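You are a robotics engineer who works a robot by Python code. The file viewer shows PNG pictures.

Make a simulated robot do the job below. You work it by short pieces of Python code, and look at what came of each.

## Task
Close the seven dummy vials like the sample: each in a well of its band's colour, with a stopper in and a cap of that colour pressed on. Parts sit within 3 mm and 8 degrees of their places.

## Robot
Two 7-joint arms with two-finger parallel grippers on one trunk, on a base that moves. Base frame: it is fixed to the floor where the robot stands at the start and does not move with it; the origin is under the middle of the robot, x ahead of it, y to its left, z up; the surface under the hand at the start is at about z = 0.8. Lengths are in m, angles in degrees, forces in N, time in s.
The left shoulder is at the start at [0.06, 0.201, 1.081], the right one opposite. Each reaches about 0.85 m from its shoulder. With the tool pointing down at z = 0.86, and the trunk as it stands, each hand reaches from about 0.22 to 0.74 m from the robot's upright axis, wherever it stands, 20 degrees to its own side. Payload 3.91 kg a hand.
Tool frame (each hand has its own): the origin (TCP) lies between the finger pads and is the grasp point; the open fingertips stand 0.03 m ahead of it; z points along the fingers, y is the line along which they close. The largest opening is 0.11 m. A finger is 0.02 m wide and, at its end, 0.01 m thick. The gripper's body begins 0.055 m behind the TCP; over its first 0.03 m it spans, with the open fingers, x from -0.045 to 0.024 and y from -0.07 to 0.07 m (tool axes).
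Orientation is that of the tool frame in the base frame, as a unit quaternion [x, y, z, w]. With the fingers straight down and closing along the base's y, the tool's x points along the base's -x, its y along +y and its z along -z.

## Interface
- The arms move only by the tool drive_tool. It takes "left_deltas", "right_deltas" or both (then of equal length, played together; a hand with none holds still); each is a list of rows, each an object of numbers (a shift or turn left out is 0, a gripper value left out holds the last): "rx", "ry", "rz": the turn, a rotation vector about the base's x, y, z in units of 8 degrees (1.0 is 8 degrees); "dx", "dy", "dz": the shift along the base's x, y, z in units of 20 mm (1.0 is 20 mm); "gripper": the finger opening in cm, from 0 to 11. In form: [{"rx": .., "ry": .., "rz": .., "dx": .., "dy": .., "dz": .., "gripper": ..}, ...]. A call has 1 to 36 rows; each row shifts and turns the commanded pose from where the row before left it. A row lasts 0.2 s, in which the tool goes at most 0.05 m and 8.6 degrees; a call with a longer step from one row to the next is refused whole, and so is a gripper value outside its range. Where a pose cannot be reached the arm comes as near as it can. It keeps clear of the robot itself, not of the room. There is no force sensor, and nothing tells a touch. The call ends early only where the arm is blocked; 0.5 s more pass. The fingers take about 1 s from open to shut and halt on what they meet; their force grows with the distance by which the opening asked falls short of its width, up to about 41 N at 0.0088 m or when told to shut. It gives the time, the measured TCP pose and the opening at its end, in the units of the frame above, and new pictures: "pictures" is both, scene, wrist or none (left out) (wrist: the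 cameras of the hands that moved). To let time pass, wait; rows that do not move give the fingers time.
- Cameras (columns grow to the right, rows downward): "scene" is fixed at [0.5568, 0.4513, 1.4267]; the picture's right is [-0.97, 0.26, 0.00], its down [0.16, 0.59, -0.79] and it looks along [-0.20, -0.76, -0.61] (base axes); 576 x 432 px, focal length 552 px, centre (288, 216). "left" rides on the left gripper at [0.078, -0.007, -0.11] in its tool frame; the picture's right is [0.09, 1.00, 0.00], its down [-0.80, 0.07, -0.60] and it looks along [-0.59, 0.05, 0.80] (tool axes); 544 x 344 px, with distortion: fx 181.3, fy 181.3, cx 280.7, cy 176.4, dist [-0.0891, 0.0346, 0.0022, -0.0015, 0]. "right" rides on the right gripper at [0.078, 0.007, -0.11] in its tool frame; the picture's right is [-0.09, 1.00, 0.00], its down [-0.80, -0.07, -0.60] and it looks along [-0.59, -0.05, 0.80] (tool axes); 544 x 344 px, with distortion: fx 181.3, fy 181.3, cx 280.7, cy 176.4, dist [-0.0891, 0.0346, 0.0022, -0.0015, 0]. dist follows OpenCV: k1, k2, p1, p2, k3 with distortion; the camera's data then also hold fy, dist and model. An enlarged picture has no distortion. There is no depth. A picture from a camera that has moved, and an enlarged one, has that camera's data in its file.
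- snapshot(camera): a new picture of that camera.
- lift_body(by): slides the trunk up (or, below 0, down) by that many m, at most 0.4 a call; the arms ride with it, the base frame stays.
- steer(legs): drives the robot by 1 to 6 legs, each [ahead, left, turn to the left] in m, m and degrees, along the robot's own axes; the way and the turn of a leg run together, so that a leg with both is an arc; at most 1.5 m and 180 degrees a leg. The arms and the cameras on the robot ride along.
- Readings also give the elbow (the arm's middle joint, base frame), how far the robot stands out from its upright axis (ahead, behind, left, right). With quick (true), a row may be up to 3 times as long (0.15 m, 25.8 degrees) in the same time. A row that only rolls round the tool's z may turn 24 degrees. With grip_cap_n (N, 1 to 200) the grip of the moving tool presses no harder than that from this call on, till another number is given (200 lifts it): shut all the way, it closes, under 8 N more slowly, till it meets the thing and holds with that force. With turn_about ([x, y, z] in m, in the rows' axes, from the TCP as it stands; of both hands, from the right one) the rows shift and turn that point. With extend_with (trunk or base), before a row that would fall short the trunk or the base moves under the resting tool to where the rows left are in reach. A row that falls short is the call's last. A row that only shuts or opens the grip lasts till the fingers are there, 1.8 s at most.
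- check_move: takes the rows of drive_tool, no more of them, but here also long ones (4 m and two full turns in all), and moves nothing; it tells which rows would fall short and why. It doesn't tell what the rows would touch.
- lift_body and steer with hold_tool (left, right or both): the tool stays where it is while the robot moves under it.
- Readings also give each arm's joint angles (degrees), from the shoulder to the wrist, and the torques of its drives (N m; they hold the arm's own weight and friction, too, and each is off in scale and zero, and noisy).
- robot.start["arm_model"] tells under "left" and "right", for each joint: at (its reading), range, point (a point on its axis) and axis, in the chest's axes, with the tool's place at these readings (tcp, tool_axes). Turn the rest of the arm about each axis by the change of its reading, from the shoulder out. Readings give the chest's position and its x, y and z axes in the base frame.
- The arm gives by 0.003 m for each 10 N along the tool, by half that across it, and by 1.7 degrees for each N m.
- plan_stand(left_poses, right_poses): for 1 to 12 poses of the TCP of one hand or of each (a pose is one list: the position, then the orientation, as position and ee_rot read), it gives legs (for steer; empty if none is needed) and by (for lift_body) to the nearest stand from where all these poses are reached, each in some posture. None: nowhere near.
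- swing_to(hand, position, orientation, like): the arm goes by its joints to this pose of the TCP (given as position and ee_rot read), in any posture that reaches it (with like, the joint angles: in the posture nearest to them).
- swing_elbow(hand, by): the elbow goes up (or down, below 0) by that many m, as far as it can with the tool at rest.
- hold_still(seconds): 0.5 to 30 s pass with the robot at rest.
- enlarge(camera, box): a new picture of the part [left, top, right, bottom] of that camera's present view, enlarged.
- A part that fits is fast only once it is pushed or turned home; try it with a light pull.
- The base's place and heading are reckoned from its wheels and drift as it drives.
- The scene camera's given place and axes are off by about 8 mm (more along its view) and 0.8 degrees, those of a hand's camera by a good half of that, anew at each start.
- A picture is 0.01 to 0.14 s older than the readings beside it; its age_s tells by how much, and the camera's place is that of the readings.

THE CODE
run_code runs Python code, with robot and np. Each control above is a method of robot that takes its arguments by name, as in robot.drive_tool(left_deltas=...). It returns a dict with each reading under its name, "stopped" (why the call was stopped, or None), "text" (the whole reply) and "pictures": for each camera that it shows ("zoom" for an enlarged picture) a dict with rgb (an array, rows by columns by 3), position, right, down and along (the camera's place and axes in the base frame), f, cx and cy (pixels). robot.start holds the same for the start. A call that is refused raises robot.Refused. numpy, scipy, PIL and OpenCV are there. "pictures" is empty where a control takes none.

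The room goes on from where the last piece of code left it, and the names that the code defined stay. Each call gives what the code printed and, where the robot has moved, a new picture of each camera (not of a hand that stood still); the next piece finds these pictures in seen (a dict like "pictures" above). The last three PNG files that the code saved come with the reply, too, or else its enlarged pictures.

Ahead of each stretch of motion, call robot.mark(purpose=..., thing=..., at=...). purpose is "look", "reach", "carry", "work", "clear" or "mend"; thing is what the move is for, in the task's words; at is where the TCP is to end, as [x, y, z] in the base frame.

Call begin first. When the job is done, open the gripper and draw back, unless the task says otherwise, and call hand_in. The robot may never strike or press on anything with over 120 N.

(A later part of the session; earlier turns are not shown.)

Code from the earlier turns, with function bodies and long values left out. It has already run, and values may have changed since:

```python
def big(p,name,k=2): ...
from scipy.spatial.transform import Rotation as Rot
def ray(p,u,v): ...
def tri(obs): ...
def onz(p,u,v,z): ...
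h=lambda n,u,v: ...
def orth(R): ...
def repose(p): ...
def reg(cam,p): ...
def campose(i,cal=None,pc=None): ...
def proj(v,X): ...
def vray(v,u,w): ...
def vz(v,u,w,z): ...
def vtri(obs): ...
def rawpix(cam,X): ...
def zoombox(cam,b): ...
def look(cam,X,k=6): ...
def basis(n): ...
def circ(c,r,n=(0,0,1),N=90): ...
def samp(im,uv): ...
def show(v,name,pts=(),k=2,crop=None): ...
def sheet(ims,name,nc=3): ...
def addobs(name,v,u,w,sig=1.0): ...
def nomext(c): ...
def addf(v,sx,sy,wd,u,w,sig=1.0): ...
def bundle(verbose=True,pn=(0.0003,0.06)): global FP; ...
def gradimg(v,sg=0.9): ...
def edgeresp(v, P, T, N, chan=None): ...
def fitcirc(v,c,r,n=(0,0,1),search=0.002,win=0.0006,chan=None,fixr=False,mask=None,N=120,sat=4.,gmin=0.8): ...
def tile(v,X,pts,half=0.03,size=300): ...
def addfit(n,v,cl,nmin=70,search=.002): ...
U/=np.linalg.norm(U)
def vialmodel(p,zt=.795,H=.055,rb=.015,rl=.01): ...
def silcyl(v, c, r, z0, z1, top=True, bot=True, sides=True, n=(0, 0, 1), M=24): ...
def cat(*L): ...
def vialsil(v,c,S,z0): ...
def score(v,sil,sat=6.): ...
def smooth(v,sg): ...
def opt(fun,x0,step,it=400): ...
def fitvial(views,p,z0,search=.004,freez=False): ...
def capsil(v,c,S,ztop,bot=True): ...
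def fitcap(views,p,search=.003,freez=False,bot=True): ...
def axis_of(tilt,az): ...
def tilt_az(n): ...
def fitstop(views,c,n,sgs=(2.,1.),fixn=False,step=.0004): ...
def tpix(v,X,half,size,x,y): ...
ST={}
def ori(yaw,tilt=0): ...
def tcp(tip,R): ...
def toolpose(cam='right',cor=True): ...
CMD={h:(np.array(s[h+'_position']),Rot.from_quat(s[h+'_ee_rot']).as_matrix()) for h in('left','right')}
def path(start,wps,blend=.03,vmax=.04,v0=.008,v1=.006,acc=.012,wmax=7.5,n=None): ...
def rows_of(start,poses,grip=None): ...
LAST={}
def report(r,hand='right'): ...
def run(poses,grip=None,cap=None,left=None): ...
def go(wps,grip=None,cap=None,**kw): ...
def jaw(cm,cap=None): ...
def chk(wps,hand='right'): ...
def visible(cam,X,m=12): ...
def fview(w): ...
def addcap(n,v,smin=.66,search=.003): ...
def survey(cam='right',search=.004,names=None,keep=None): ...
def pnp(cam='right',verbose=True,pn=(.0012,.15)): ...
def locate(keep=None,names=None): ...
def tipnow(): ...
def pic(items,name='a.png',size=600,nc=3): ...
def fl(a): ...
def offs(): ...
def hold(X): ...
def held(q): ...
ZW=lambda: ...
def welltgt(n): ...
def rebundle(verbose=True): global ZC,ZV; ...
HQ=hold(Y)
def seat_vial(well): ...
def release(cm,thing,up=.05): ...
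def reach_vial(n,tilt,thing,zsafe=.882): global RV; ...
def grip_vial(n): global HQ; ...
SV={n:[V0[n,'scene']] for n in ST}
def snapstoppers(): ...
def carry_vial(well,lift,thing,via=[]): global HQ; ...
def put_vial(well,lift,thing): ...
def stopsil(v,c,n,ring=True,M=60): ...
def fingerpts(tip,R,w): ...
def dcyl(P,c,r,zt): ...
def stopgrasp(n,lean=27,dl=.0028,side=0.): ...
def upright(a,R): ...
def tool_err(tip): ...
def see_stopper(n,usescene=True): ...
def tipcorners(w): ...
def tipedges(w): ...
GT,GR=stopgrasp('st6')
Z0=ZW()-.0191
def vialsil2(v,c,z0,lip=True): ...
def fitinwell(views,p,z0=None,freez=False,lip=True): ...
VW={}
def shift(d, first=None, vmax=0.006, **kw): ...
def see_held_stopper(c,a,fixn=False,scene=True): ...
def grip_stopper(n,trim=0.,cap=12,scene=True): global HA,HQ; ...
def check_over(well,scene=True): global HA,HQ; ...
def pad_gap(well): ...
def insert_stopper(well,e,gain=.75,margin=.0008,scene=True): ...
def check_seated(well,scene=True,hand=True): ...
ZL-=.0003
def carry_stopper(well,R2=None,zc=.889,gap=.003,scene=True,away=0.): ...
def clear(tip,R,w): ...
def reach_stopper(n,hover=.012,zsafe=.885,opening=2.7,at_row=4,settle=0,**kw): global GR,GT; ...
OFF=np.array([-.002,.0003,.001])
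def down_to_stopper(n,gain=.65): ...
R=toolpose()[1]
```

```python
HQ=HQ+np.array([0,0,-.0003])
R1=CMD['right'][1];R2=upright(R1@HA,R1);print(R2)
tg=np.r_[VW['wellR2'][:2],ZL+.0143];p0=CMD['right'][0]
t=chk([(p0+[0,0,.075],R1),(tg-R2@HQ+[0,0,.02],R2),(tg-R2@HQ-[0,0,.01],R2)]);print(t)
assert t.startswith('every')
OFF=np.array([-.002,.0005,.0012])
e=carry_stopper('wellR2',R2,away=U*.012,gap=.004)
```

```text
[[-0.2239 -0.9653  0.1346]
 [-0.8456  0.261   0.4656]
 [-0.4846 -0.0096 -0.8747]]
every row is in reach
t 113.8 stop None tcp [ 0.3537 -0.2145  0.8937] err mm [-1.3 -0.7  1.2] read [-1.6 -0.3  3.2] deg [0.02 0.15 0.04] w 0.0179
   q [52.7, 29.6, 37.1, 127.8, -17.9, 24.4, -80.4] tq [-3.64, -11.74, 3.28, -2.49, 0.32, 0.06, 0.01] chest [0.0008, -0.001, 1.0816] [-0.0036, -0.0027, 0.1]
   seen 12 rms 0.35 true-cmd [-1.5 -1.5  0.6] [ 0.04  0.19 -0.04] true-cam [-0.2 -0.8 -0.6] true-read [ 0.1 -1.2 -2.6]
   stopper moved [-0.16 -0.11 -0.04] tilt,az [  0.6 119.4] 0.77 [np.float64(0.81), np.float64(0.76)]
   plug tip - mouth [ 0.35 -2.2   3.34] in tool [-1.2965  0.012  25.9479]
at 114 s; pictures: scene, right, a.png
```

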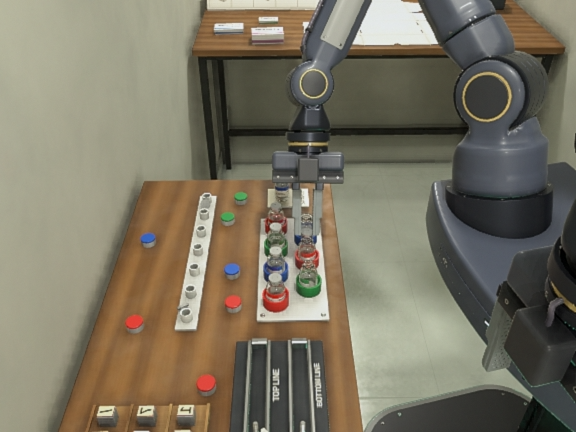

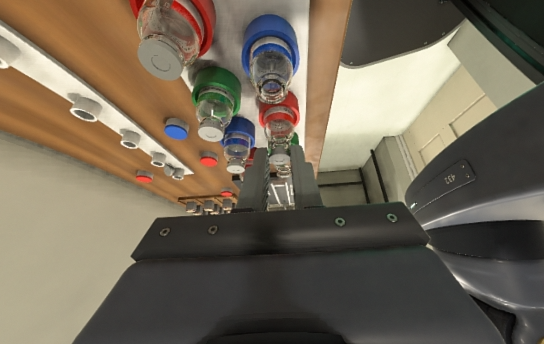

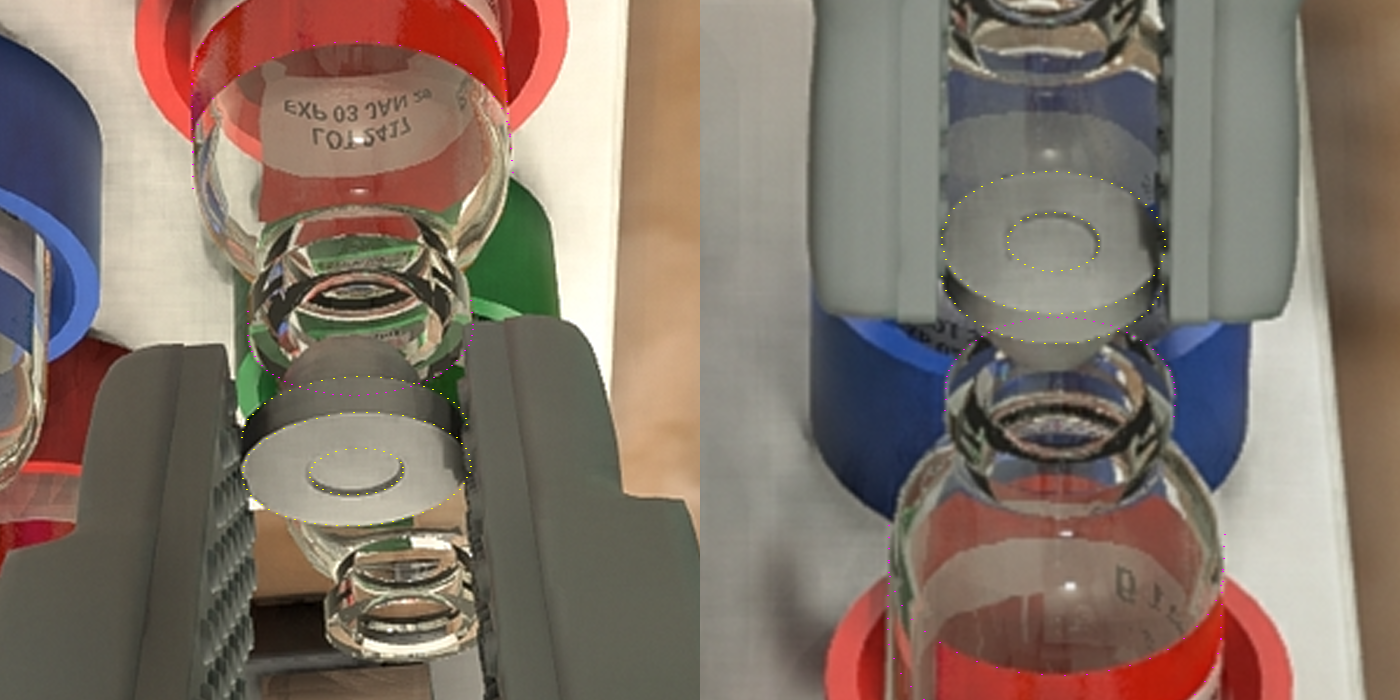

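```python
e=insert_stopper('wellR2',e,gain=.8,margin=.0003)
```

```text
down -7.7
t 115.0 stop None tcp [ 0.3536 -0.2112  0.8869] err mm [-1.1  0.9  2.1] read [-1.9  0.6  2.7] deg [0.15 0.16 0.  ] w 0.0179
   q [51.6, 30.8, 35.6, 128.0, -18.9, 22.8, -79.8] tq [-3.29, -10.77, 2.74, -2.37, 0.12, -0.01, -0.05] chest [0.0008, -0.001, 1.0816] [-0.0036, -0.0027, 0.1]
   seen 12 rms 0.33 true-cmd [-1.8 -0.9  1.2] [ 0.05  0.17 -0.05] true-cam [-0.7 -1.8 -0.9] true-read [ 0.1 -1.5 -1.5]
   stopper moved [ 0.01  0.15 -0.01] tilt,az [ 1.6 -9.2] 0.78 [np.float64(0.8), np.float64(0.77)]
   plug tip - mouth [-0.65  0.46 -3.76] in tool [-1.4211  0.0406 26.0227]
   pad gap 0.9
at 115 s; pictures: scene, right, a.png
```

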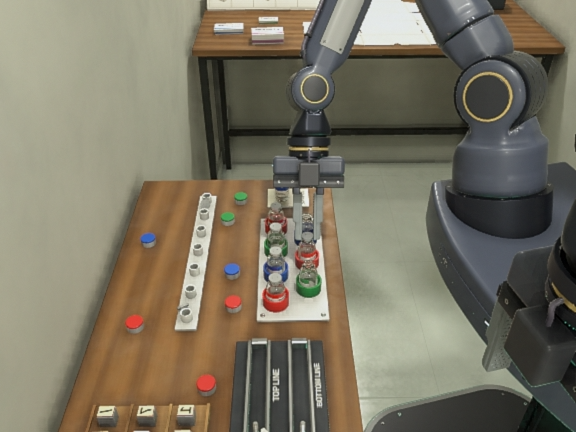

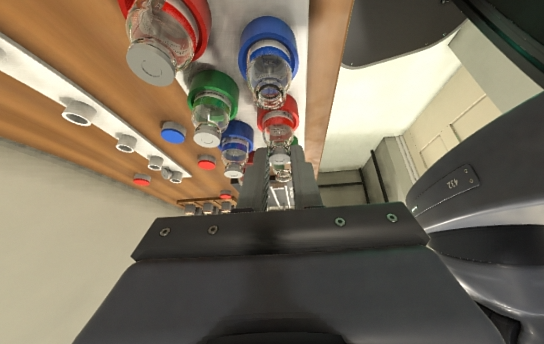

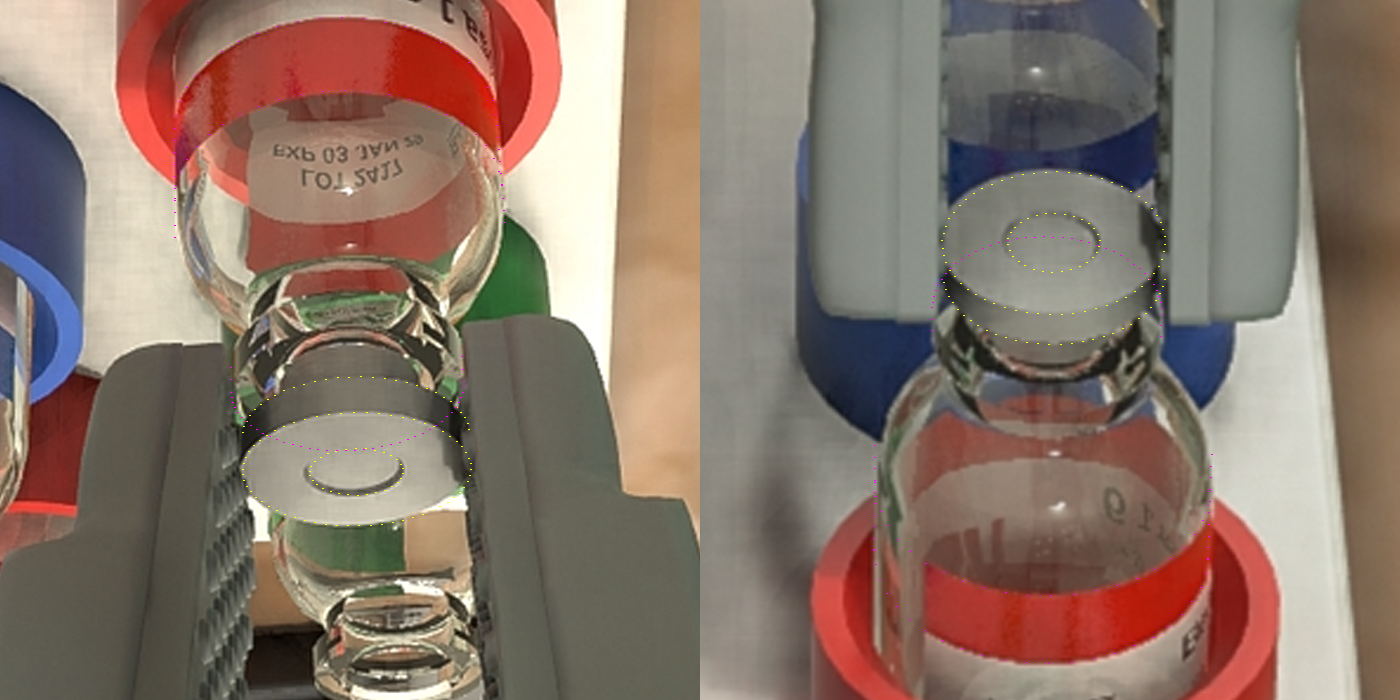

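```python
release(2.7,'stopper',up=.03);locate()
d=check_seated('wellR2');assert abs(d[2])<.001
import shutil;shutil.copy('a.png','b.png')
c1,a1,sc=fitstop(SV['LA']+[look('scene',ST['LA'][0])],*ST['LA'],sgs=(1.,),step=.0002);print(c1-ST['LA'][0],tilt_az(a1),sc)
OFF=np.array([-.0025,.0012,.0018])
reach_stopper('LA',hover=.008,zsafe=.880,settle=2,lean=26)
```

```text
t 115.8 stop None tcp [ 0.3521 -0.2123  0.8865] err mm [-2.7 -0.3  1.7] read [-1.4 -0.1  1.9] deg [-0.12 -0.21 -0.09] w 0.0272
   q [51.7, 30.8, 35.5, 128.3, -19.2, 22.2, -79.8] tq [-4.04, -11.17, 3.01, -2.21, 0.22, -0.07, 0.01] chest [0.0008, -0.001, 1.0815] [-0.0036, -0.0027, 0.1]
   seen 12 rms 0.37 true-cmd [-2.2 -0.9  0.5] [-0.05 -0.21 -0.03] true-cam [ 0.5 -0.7 -1.2] true-read [-0.7 -0.8 -1.4]
   seated? top - expected [-0.27 -0.03  0.06] tilt [  0.8 136.5] 0.82
[ 0.     -0.0002 -0.0003] (np.float64(55.34180135313104), np.float64(68.53250603331539)) 0.6865888370052847
t 118.9 stop None tcp [ 0.5034 -0.3895  0.8434] err mm [-3.8 -0.1  1. ] read [-2.8  0.7  2.4] deg [ 0.13  0.07 -0.11] w 0.0272
   q [15.1, 52.4, 2.2, 82.2, -56.5, 61.0, -44.5] tq [-6.29, -17.81, 1.89, -4.13, -0.3, 0.43, -0.05] chest [0.0008, -0.0004, 1.0814] [-0.0036, -0.0027, 0.1]
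   seen 3 rms 0.19 true-cmd [-2.5  0.5  1.4] [ 0.16  0.   -0.05] true-cam [1.3 0.6 0.5] true-read [ 0.3 -0.2 -0.9]
   tip-target (tool xyz) [ 0.3 -0.2  0.6] base [-0.  -0.6  7.6]
   stopper seen-known [-0.02 -0.2   0.02] 0.71 [np.float64(0.67), np.float64(0.7)]
at 119 s; pictures: scene, right, b.png, a.png
```

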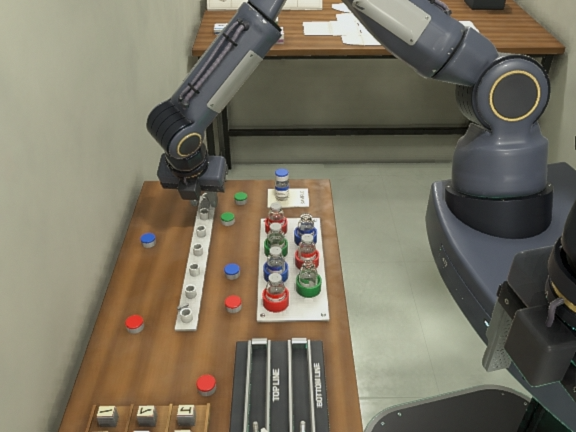

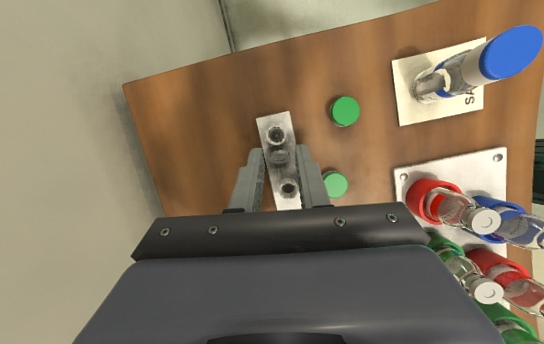

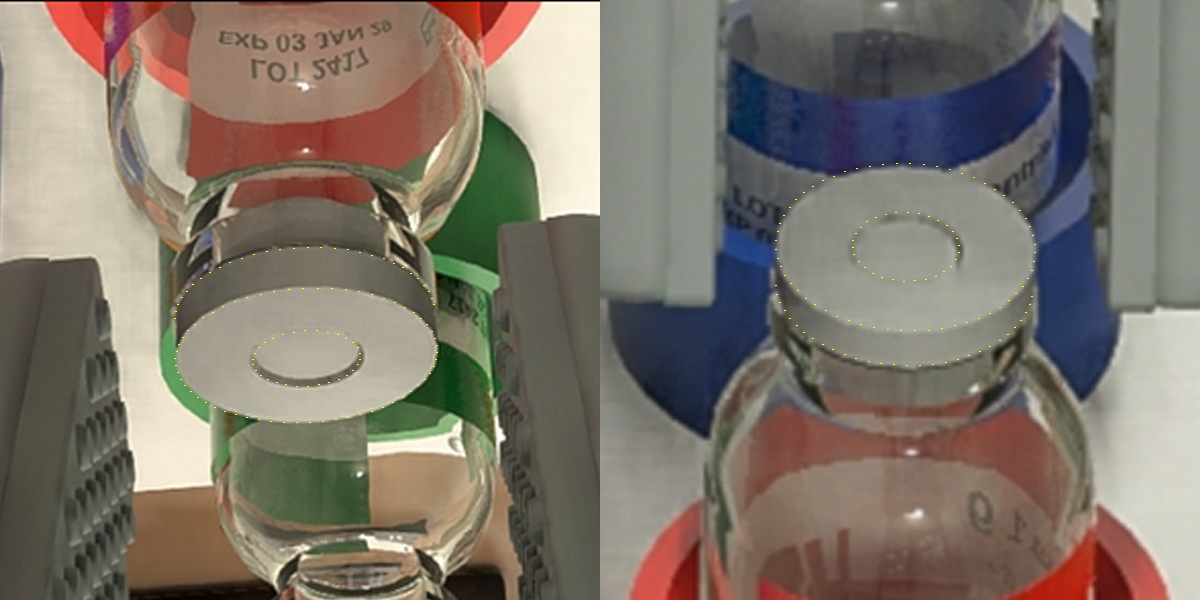

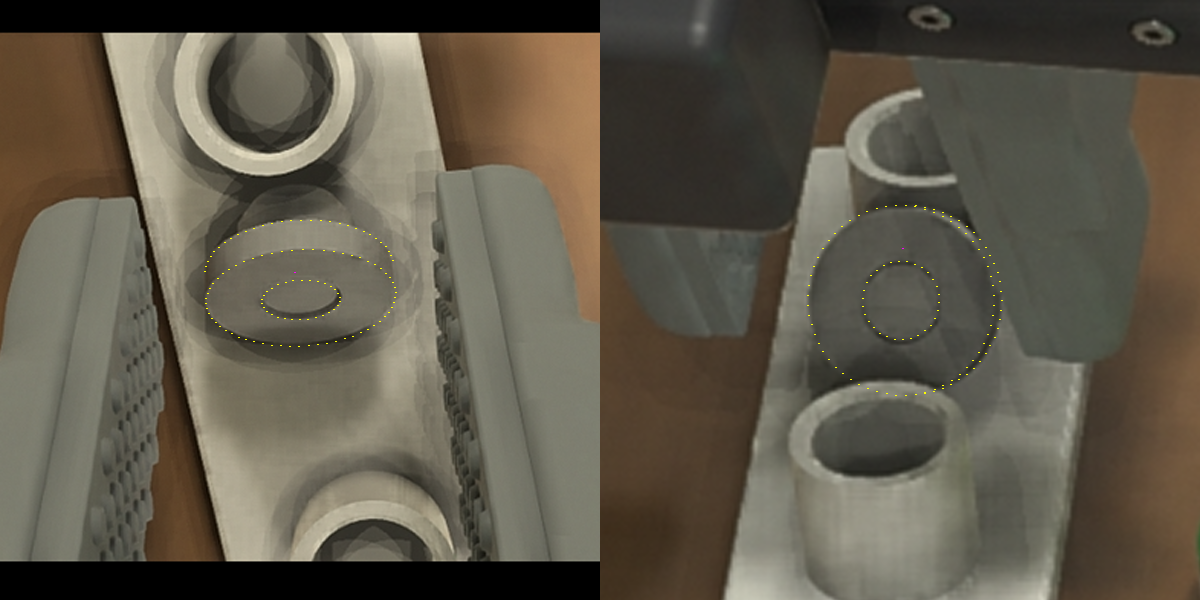

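```python
def down_to_stopper(n,gain=.6,extra=.0008):
    d=GT-tipnow();d[:2]*=gain;d[2]-=extra;shift(d,first=.4);locate();e=tool_err(GT);print('   tip-target (tool xyz)',e,clear(tipnow(),toolpose()[1],.018))
    vh,vs=see_stopper(n,usescene=False);c,a=ST[n]
    pic([(v,c,[stopsil(v,c,a)[0],tipedges(LAST['right_width'])],.025) for v in(vh,vs)],size=500);return e
e=down_to_stopper('LA')
assert abs(e[0])<1.5 and abs(e[1])<.9 and -.6<e[2]<1.2
grip_stopper('LA',scene=False)
```

```text
t 119.6 stop None tcp [ 0.5037 -0.3867  0.8364] err mm [-3.5  2.3  2.4] read [-1.8  0.4  2.3] deg [0.23 0.16 0.02] w 0.0272
   q [15.2, 53.3, 2.0, 82.0, -56.8, 60.3, -44.0] tq [-6.38, -17.46, 1.56, -4.41, -0.36, 0.37, 0.02] chest [0.0008, -0.0004, 1.0813] [-0.0036, -0.0027, 0.1]
   seen 3 rms 0.18 true-cmd [-2.7  0.6  2.1] [ 0.18  0.12 -0.  ] true-cam [ 0.8 -1.7 -0.3] true-read [-0.9  0.2 -0.2]
   tip-target (tool xyz) [0.2 0.2 0.2] [3.0, 2.5, 15.2]
   stopper seen-known [ 0.07 -0.12 -1.46] 0.71 [np.float64(0.66), np.float64(0.63)]
t 120.8 stop None tcp [ 0.5051 -0.3874  0.8356] err mm [-2.1  1.6  1.6] read [-1.9  1.3  2.6] deg [ 0.23  0.21 -0.06] w 0.018
   q [15.1, 53.5, 2.0, 81.7, -56.7, 60.6, -44.2] tq [-6.51, -17.15, 1.72, -4.39, -0.28, 0.47, -0.03] chest [0.0008, -0.0004, 1.0813] [-0.0036, -0.0027, 0.1]
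   seen 4 rms 0.24 true-cmd [-2.1  0.8  2.2] [ 0.23  0.18 -0.04] true-cam [ 0.1 -0.8  0.6] true-read [-0.2 -0.5 -0.4]
   tip-target (tool xyz) [-0.2 -0.3 -0.1]
   stopper moved [ 0.38 -0.48 -0.21] tilt,az [55.1 69.5] 0.73 [np.float64(0.73), np.float64(0.44)]
   in tool [-0.3993 -0.2272 26.1428] [-0.4889  0.0174 -0.8722]
at 121 s; pictures: scene, right, a.png
```

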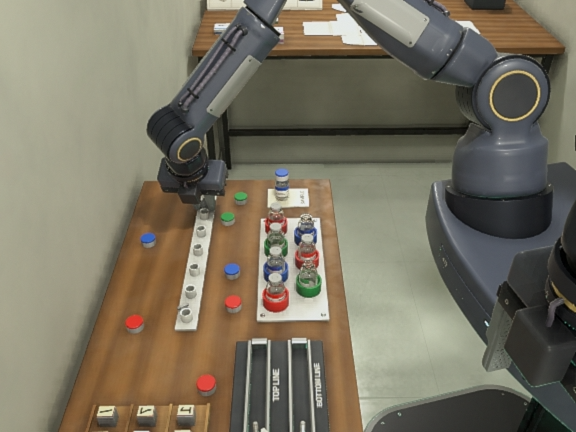

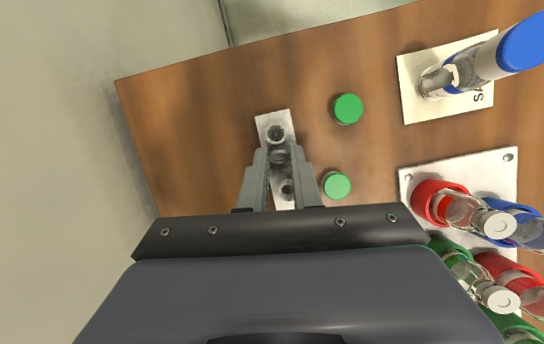

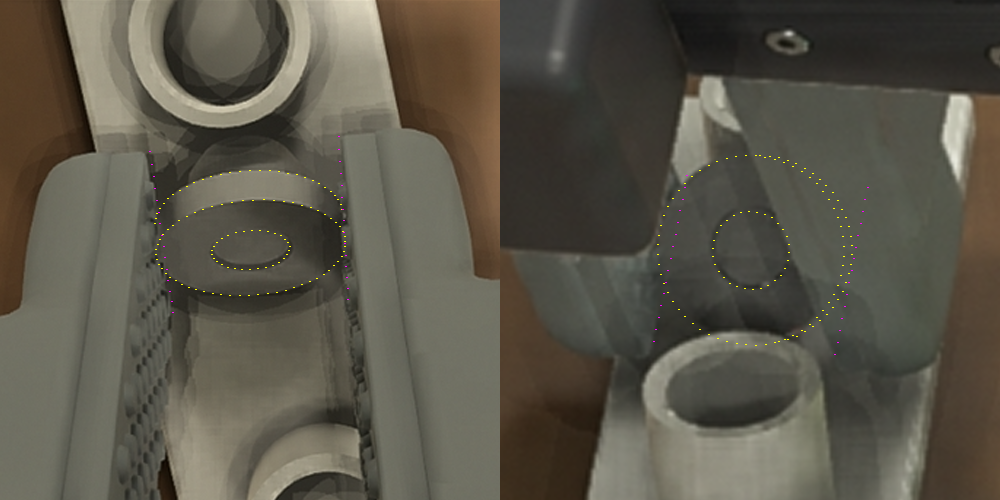

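```python
R1=CMD['right'][1];R2=Rot.from_euler('z',6,degrees=True).as_matrix()@upright(R1@HA,R1)
tg=np.r_[VW['wellB1'][:2],ZL+.0143];p0=CMD['right'][0]
t=chk([(p0+[0,0,.075],R1),(tg-R2@HQ+[0,0,.02],R2),(tg-R2@HQ-[0,0,.01],R2)]);print(t)
assert t.startswith('every')
OFF=np.array([-.0019,-.0009,.0008])
e=carry_stopper('wellB1',R2,away=U*.012,gap=.004)
```

```text
every row is in reach
t 124.3 stop None tcp [ 0.3404 -0.269   0.896 ] err mm [-0.2  1.   2.5] read [-1.   2.2  2.4] deg [-0.08  0.19 -0.12] w 0.018
   q [60.3, 26.5, 34.5, 124.3, -7.9, 32.1, -98.2] tq [-3.61, -12.17, 2.82, -2.55, 0.25, 0.23, 0.02] chest [0.0011, -0.0007, 1.0803] [-0.0036, -0.0027, 0.1]
   seen 13 rms 0.51 true-cmd [-1.   1.1  1. ] [-0.06  0.14 -0.05] true-cam [-0.8  0.1 -1.5] true-read [-0.  -1.1 -1.4]
   stopper moved [-0.05 -0.41  0.2 ] tilt,az [ 0.8 21.5] 0.78 [np.float64(0.8), np.float64(0.78)]
   plug tip - mouth [0.63 1.54 4.38] in tool [-0.1366 -0.2803 25.769 ]
at 124 s; pictures: scene, right, a.png
```

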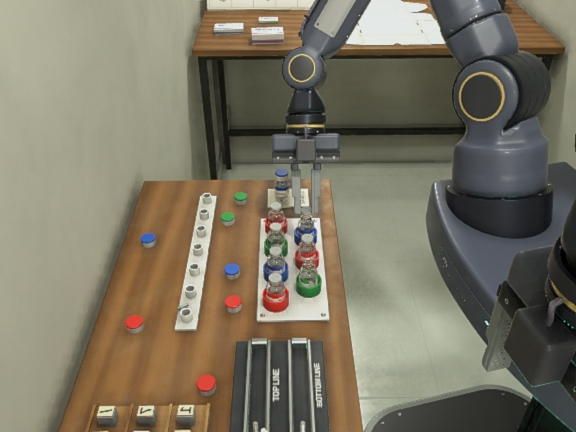

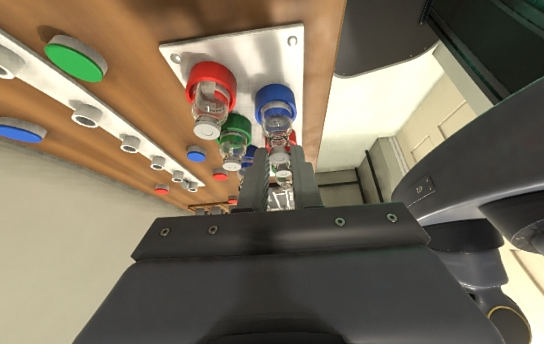

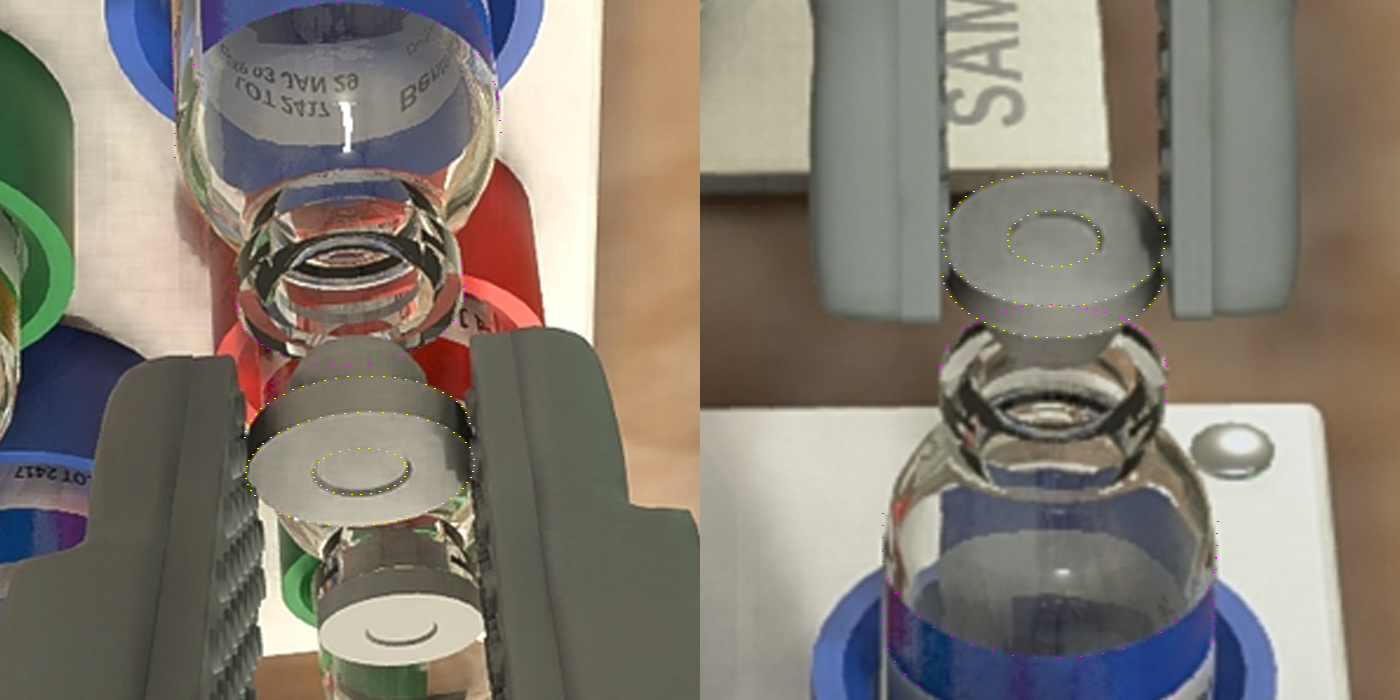

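```python
e=insert_stopper('wellB1',e,gain=.85,margin=.0003)
assert e[2]<-.003 and np.linalg.norm(e[:2])<.0015
release(2.6,'stopper',up=.03);locate()
d=check_seated('wellB1');assert abs(d[2])<.001
tip,R=stopgrasp('LD',lean=21,side=-.0015);R2=upright(ST['LD'][1],R);w=np.r_[VW['wellG2'][:2],.857];p0,Rn=CMD['right']
print([clear(tip+[0,0,h_],R,w_) for h_,w_ in((.008,.026),(.004,.026),(0,.026),(0,.018))])
print(chk([(p0+[0,0,.02],Rn),(tcp(tip+[0,0,.07],R),R),(tcp(tip,R),R),(tcp(tip+[0,0,.07],R),R),(tcp(w+[0,0,.03],R2),R2),(tcp(w,R2),R2)]))
```

```text
down -7.8
t 125.8 stop None tcp [ 0.3381 -0.2698  0.8872] err mm [-2.   1.5  1.5] read [-0.7  0.8  3.5] deg [-0.16  0.2  -0.03] w 0.018
   q [60.5, 27.7, 33.7, 124.2, -8.7, 31.2, -98.6] tq [-3.0, -11.39, 2.62, -2.06, 0.23, 0.13, -0.03] chest [0.0011, -0.0007, 1.0803] [-0.0036, -0.0027, 0.1]
   seen 13 rms 0.55 true-cmd [-1.7 -0.4  1.3] [-0.06  0.13 -0.03] true-cam [ 0.2 -1.9 -0.1] true-read [-1.  -1.2 -2.2]
   stopper moved [ 0.04  0.07 -0.01] tilt,az [ 1.4 -4.6] 0.78 [np.float64(0.79), np.float64(0.78)]
   plug tip - mouth [-0.69 -1.16 -3.11] in tool [-0.2006 -0.299  25.8147]
   pad gap 0.9
t 126.3 stop None tcp [ 0.3379 -0.2688  0.887 ] err mm [-2.1  2.6  1.2] read [-1.9  0.9  1.4] deg [-0.07  0.2  -0.1 ] w 0.0259
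   q [60.5, 27.8, 33.6, 124.2, -8.8, 31.1, -98.6] tq [-3.64, -11.61, 2.74, -2.35, 0.27, 0.14, 0.02] chest [0.0011, -0.0008, 1.0803] [-0.0036, -0.0027, 0.1]
   seen 12 rms 0.58 true-cmd [-1.8 -0.5  0.6] [-0.03  0.2  -0.03] true-cam [ 0.3 -3.1 -0.7] true-read [ 0.1 -1.4 -0.8]
   seated? top - expected [ 0.21  0.24 -0.02] tilt [0.3 5.5] 0.83
[[5.6, 11.6, 33.7], [4.6, 7.6, 31.9], [2.9, 3.6, 30.5], [1.4, 3.6, 34.4]]
every row is in reach
at 126 s; pictures: scene, right, a.png
```

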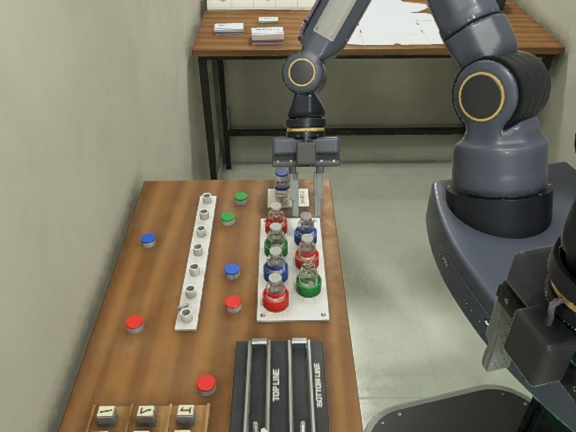

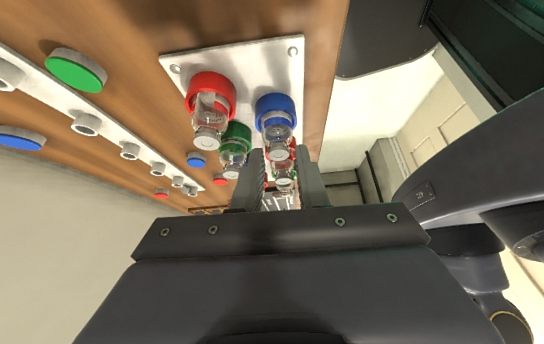

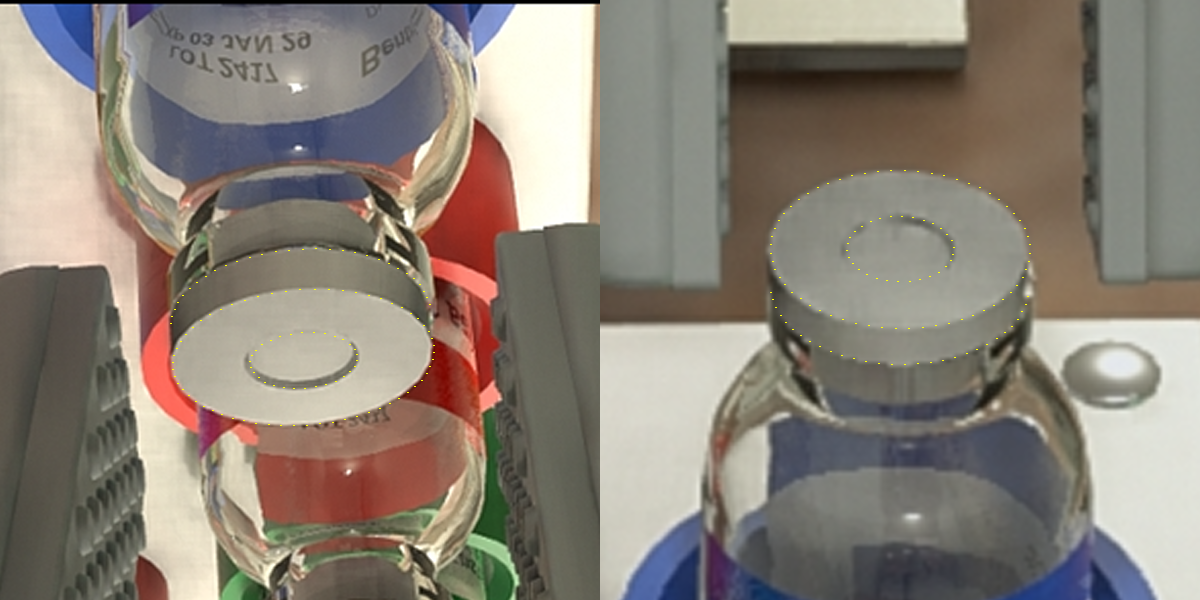

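```python
OFF=np.array([-.002,-.0002,.0014])
reach_stopper('LD',hover=.008,zsafe=.880,settle=2,lean=21,side=-.0015,opening=2.6)
```

```text
t 129.2 stop None tcp [ 0.5697 -0.1514  0.8433] err mm [-3.5  2.  -0.8] read [-2.7  3.  -0.3] deg [-0.19  0.21 -0.15] w 0.0259
   q [17.8, 62.9, 26.1, 70.7, -27.8, 58.1, -91.6] tq [-7.09, -18.79, 4.3, -3.6, 0.33, -0.01, 0.0] chest [0.001, -0.0003, 1.0819] [-0.0036, -0.0027, 0.1]
   seen 8 rms 0.29 true-cmd [-2.3  1.6 -0.6] [-0.12  0.13 -0.15] true-cam [ 1.2 -0.5  0.2] true-read [ 0.4 -1.5 -0.3]
   tip-target (tool xyz) [-0.9 -0.1  2.5] base [-0.4  1.7  6. ]
   stopper seen-known [-0.03  0.17  0.09] 0.77 [np.float64(0.8), np.float64(0.7)]
at 129 s; pictures: scene, right, a.png
```

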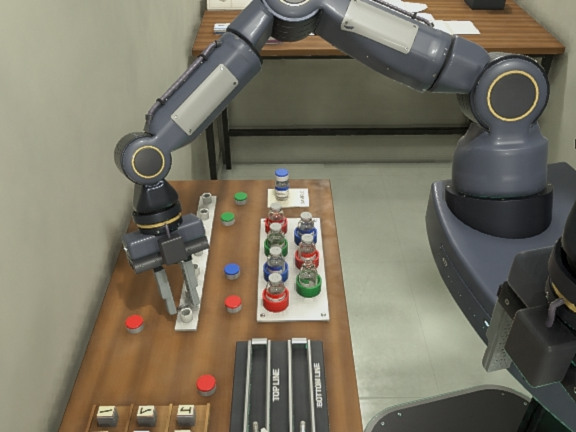

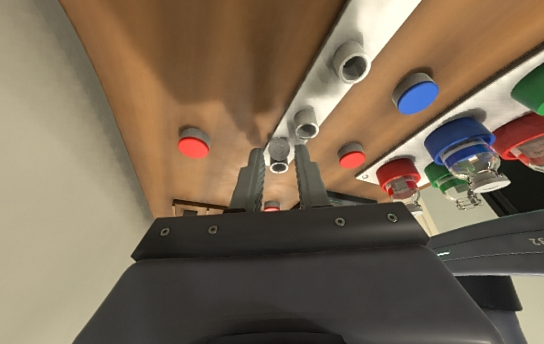

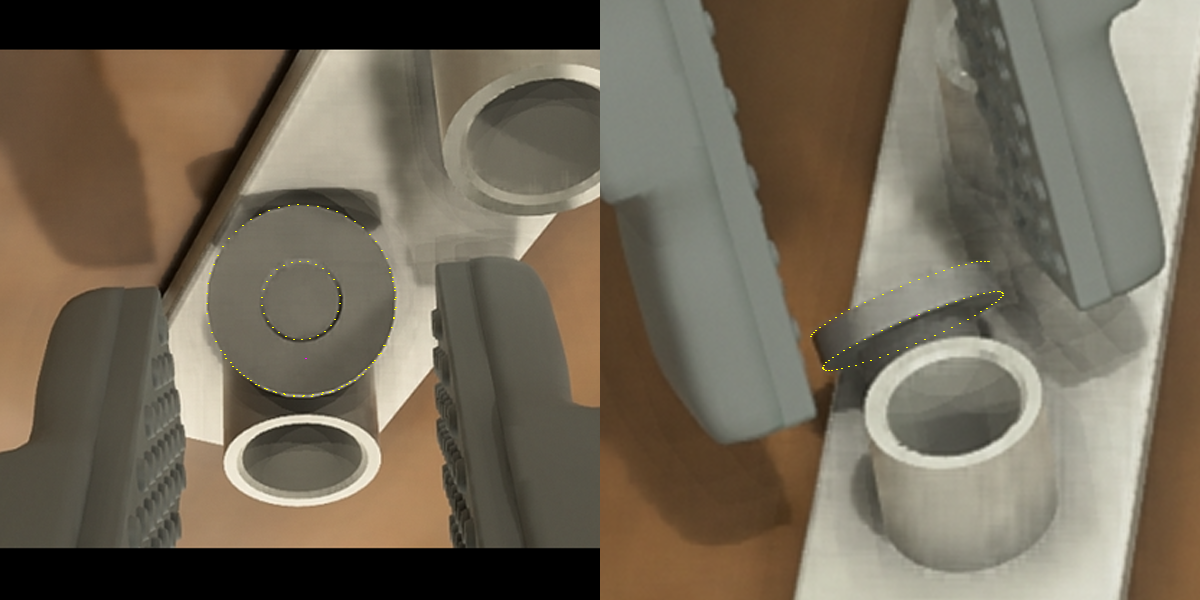

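```python
e=down_to_stopper('LD',gain=.6,extra=.0009)
```

```text
t 129.9 stop None tcp [ 0.5719 -0.1524  0.839 ] err mm [-1.5  2.1  1.8] read [-2.3  1.   2.2] deg [-0.27  0.12 -0.19] w 0.0259
   q [18.1, 63.6, 25.9, 70.2, -28.0, 57.8, -92.0] tq [-6.98, -18.46, 4.26, -3.95, 0.34, -0.02, -0.05] chest [0.0011, -0.0003, 1.0819] [-0.0036, -0.0027, 0.1]
   seen 7 rms 0.3 true-cmd [-1.7  0.7  0.6] [-0.14  0.06 -0.14] true-cam [-0.2 -1.4 -1.2] true-read [ 0.6 -0.3 -1.5]
   tip-target (tool xyz) [ 0.2 -0.5 -0.4] [2.0, 4.0, 34.0]
   stopper seen-known [-0.12  0.37 -0.02] 0.83 [np.float64(0.79), np.float64(0.71)]
at 130 s; pictures: scene, right, a.png
```

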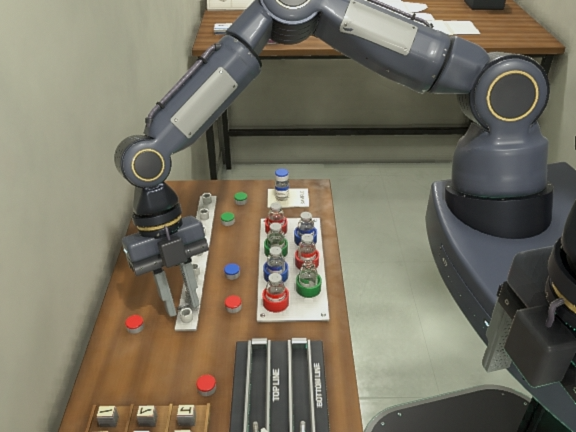

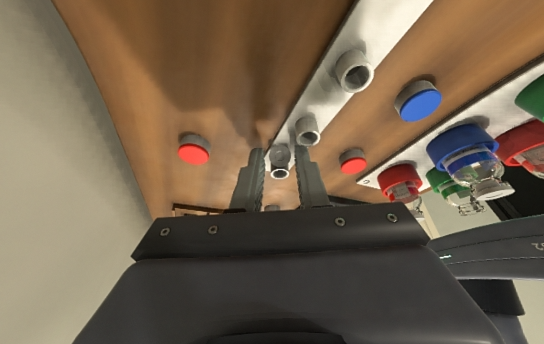

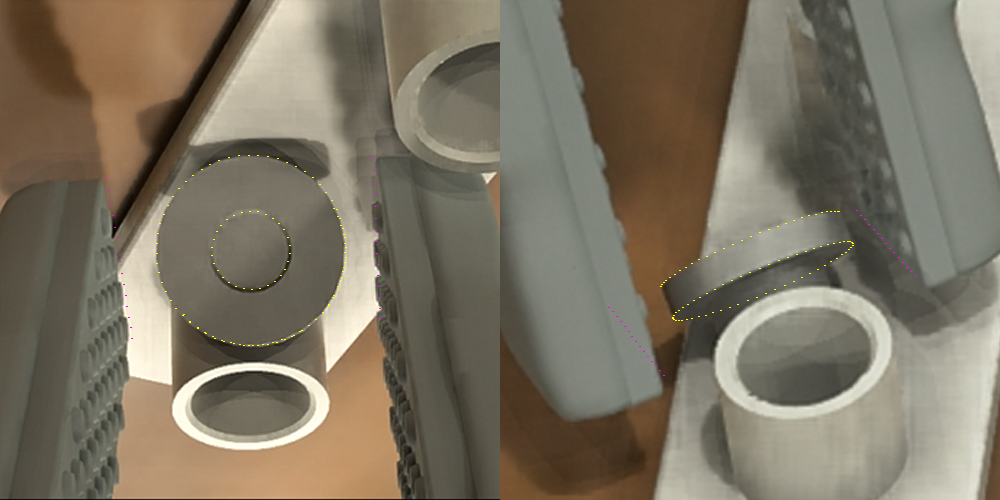

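```python
R=toolpose()[1]
grip_stopper('LD',R@np.array([0,.0002,.0006]))
```

```text
t 131.6 stop None tcp [ 0.5717 -0.1515  0.839 ] err mm [-1.4  2.9  2.4] read [-2.4  1.3  2.6] deg [ 0.16  0.03 -0.16] w 0.0179
   q [18.2, 63.7, 26.1, 70.2, -27.8, 57.8, -92.2] tq [-7.25, -18.57, 4.16, -3.98, 0.35, 0.11, -0.02] chest [0.001, -0.0002, 1.0819] [-0.0036, -0.0027, 0.1]
   seen 8 rms 0.47 true-cmd [-1.7  0.9  1.1] [ 0.16  0.14 -0.15] true-cam [-0.3 -1.9 -1.3] true-read [ 0.7 -0.4 -1.5]
   tip-target (tool xyz) [-0.4 -0.3 -0.2]
   stopper moved [0.28 1.27 0.11] tilt,az [ 58.4 -72.4] 0.73 [np.float64(0.79), np.float64(0.68)]
   in tool [ 1.6744 -0.3296 26.3068] [ 0.604  -0.0355 -0.7962]
at 132 s; pictures: scene, right, a.png
```

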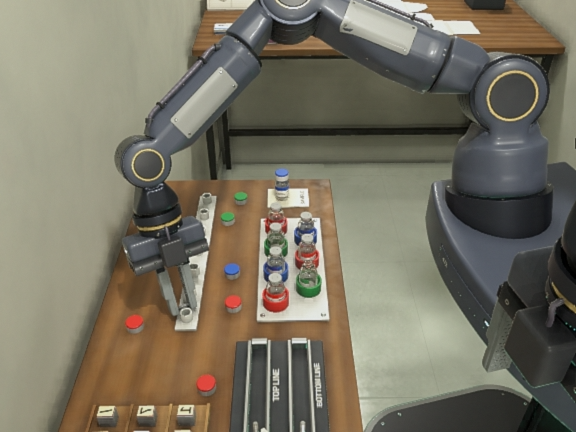

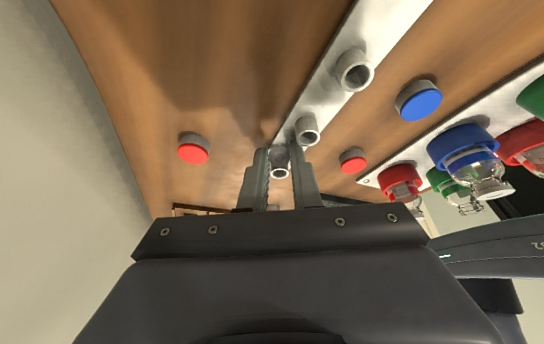

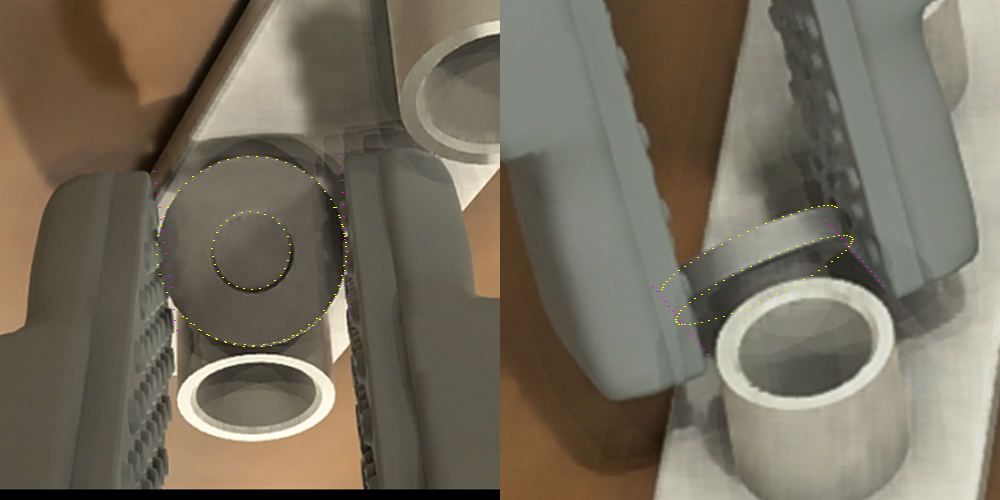

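```python
p0,R1=CMD['right'];aw=axis_of(90,-74)
robot.mark(purpose='carry',thing='stopper into a vial',at=fl(np.r_[VW['wellG2'][:2],.886]))
go([(p0+[0,0,.03]+aw*.006,R1)],v0=.004,acc=.008,v1=.01)
locate();c,a,vh,vs=see_held_stopper(held(HQ),toolpose()[1]@HA)
c,a,sc=max((fitstop([vh,vs],c,axis_of(t_,az_),sgs=(1.5,1.),step=.0002) for t_ in(54,58) for az_ in(-72,-76)),key=lambda q:q[2]);print(tilt_az(a),sc)
HQ=hold(c);HA=toolpose()[1].T@a;print(HQ*1000,HA)
pic([(v,c,[stopsil(v,c,a)[0]],.018) for v in(vh,vs)],size=700)
```

```text
t 132.6 stop None tcp [ 0.5714 -0.1585  0.868 ] err mm [-3.4  1.6  1.4] read [-1.3  0.4  1.4] deg [ 0.04 -0.02 -0.11] w 0.0179
   q [18.1, 60.4, 27.0, 70.2, -26.7, 61.0, -92.3] tq [-7.42, -17.82, 4.3, -4.04, 0.41, 0.16, 0.0] chest [0.0009, -0.0003, 1.0819] [-0.0036, -0.0027, 0.1]
   seen 9 rms 0.38 true-cmd [-1.4  0.3  1.8] [ 0.15  0.06 -0.16] true-cam [ 2.  -1.3  0.4] true-read [-0.1 -0.1  0.4]
   stopper moved [ 0.03 -0.37  0.56] tilt,az [ 54.1 -74.3] 0.73 [np.float64(0.81), np.float64(0.65)]
(np.float64(54.07727611681951), np.float64(-74.26160228953242)) 0.7298266674536851
[ 1.8123 -0.2566 25.6547] [ 0.5434 -0.0077 -0.8395]
at 133 s; pictures: scene, right, a.png
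```

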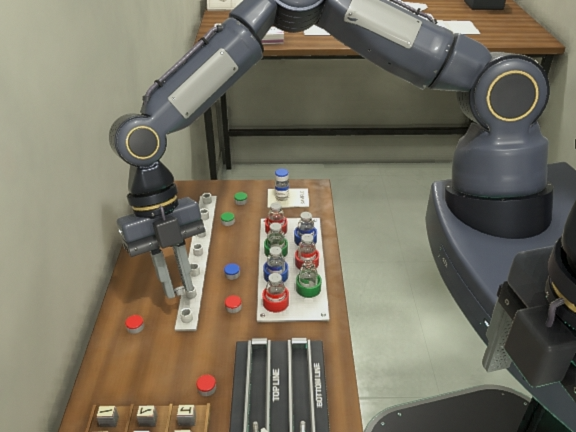

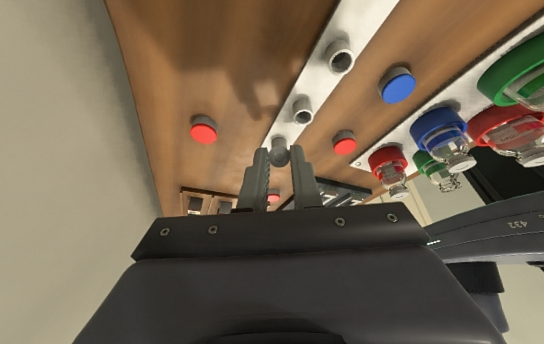

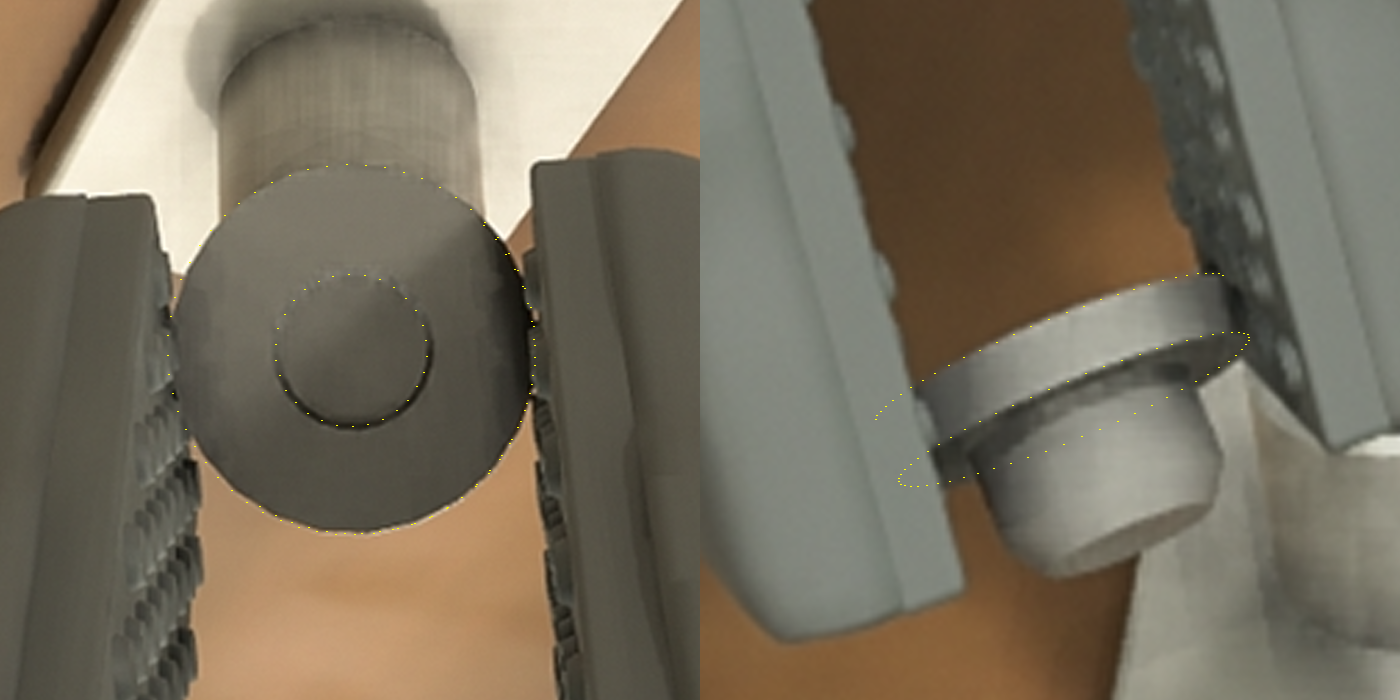

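```python
def check_over1(well):
    locate();R=toolpose()[1];c=held(HQ);a=R@HA;vh=look('right',c);vs=look('scene',c)
    c1,a1,sc=fitstop([vh],c,a,fixn=True,step=.0002);print('   in hand, seen-pred',((c1-c)*1000).round(2),round(sc,2),'tilt',np.round(tilt_az(a),1))
    e=c-a*.0113-np.r_[VW[well][:2],ZL];print('   plug tip - mouth',(e*1000).round(2),'pad gap',round(pad_gap(well)*1000,1))
    vh=look('right',c-[0,0,.012],k=4.5)
    pic([(v,c-[0,0,.012],[stopsil(v,c,a)[0],vialsil2(v,VW[well],Z0)[0]],.03) for v in(vh,vs)],size=700);return e
p0,R1=CMD['right'];R2=Rot.from_euler('z',-28,degrees=True).as_matrix()@upright(R1@HA,R1)
OFF=np.array([-.002,.0003,.001])
tg=np.r_[VW['wellG2'][:2],ZL+.0153];end=tg-R2@HQ-OFF;zc=.891
wps=[(p0+[0,0,zc-held(HQ)[2]],R1),(end+[0,0,zc-tg[2]],R2),(end,R2)]
t=chk(wps+[(end-[0,0,.01],R2)]);print(t);assert t.startswith('every')
a=path(CMD['right'],wps,blend=.018,v0=.01,acc=.009,v1=.004);run(a+[a[-1]]*2)
e=check_over1('wellG2')
```

```text
every row is in reach
t 135.9 stop None tcp [ 0.3752 -0.1244  0.8936] err mm [-1.3  1.5  2.3] read [-0.5 -0.7  0.9] deg [0.03 0.24 0.19] w 0.0179
   q [-24.6, 51.0, 2.4, 107.6, -47.2, 67.6, -12.4] tq [-4.94, -13.36, 1.48, -3.09, -0.16, 0.62, -0.04] chest [0.0019, -0.0001, 1.0795] [-0.0036, -0.0027, 0.1]
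   seen 14 rms 0.34 true-cmd [-0.9  0.6  1.5] [-0.05  0.17  0.18] true-cam [ 0.3 -0.9 -0.8] true-read [-0.4  1.3  0.6]
   in hand, seen-pred [-0.04 -0.13  0.85] 0.75 tilt [ 0.2 15.5]
   plug tip - mouth [1.03 0.31 4.5 ] pad gap 8.2
at 136 s; pictures: scene, right, a.png
```

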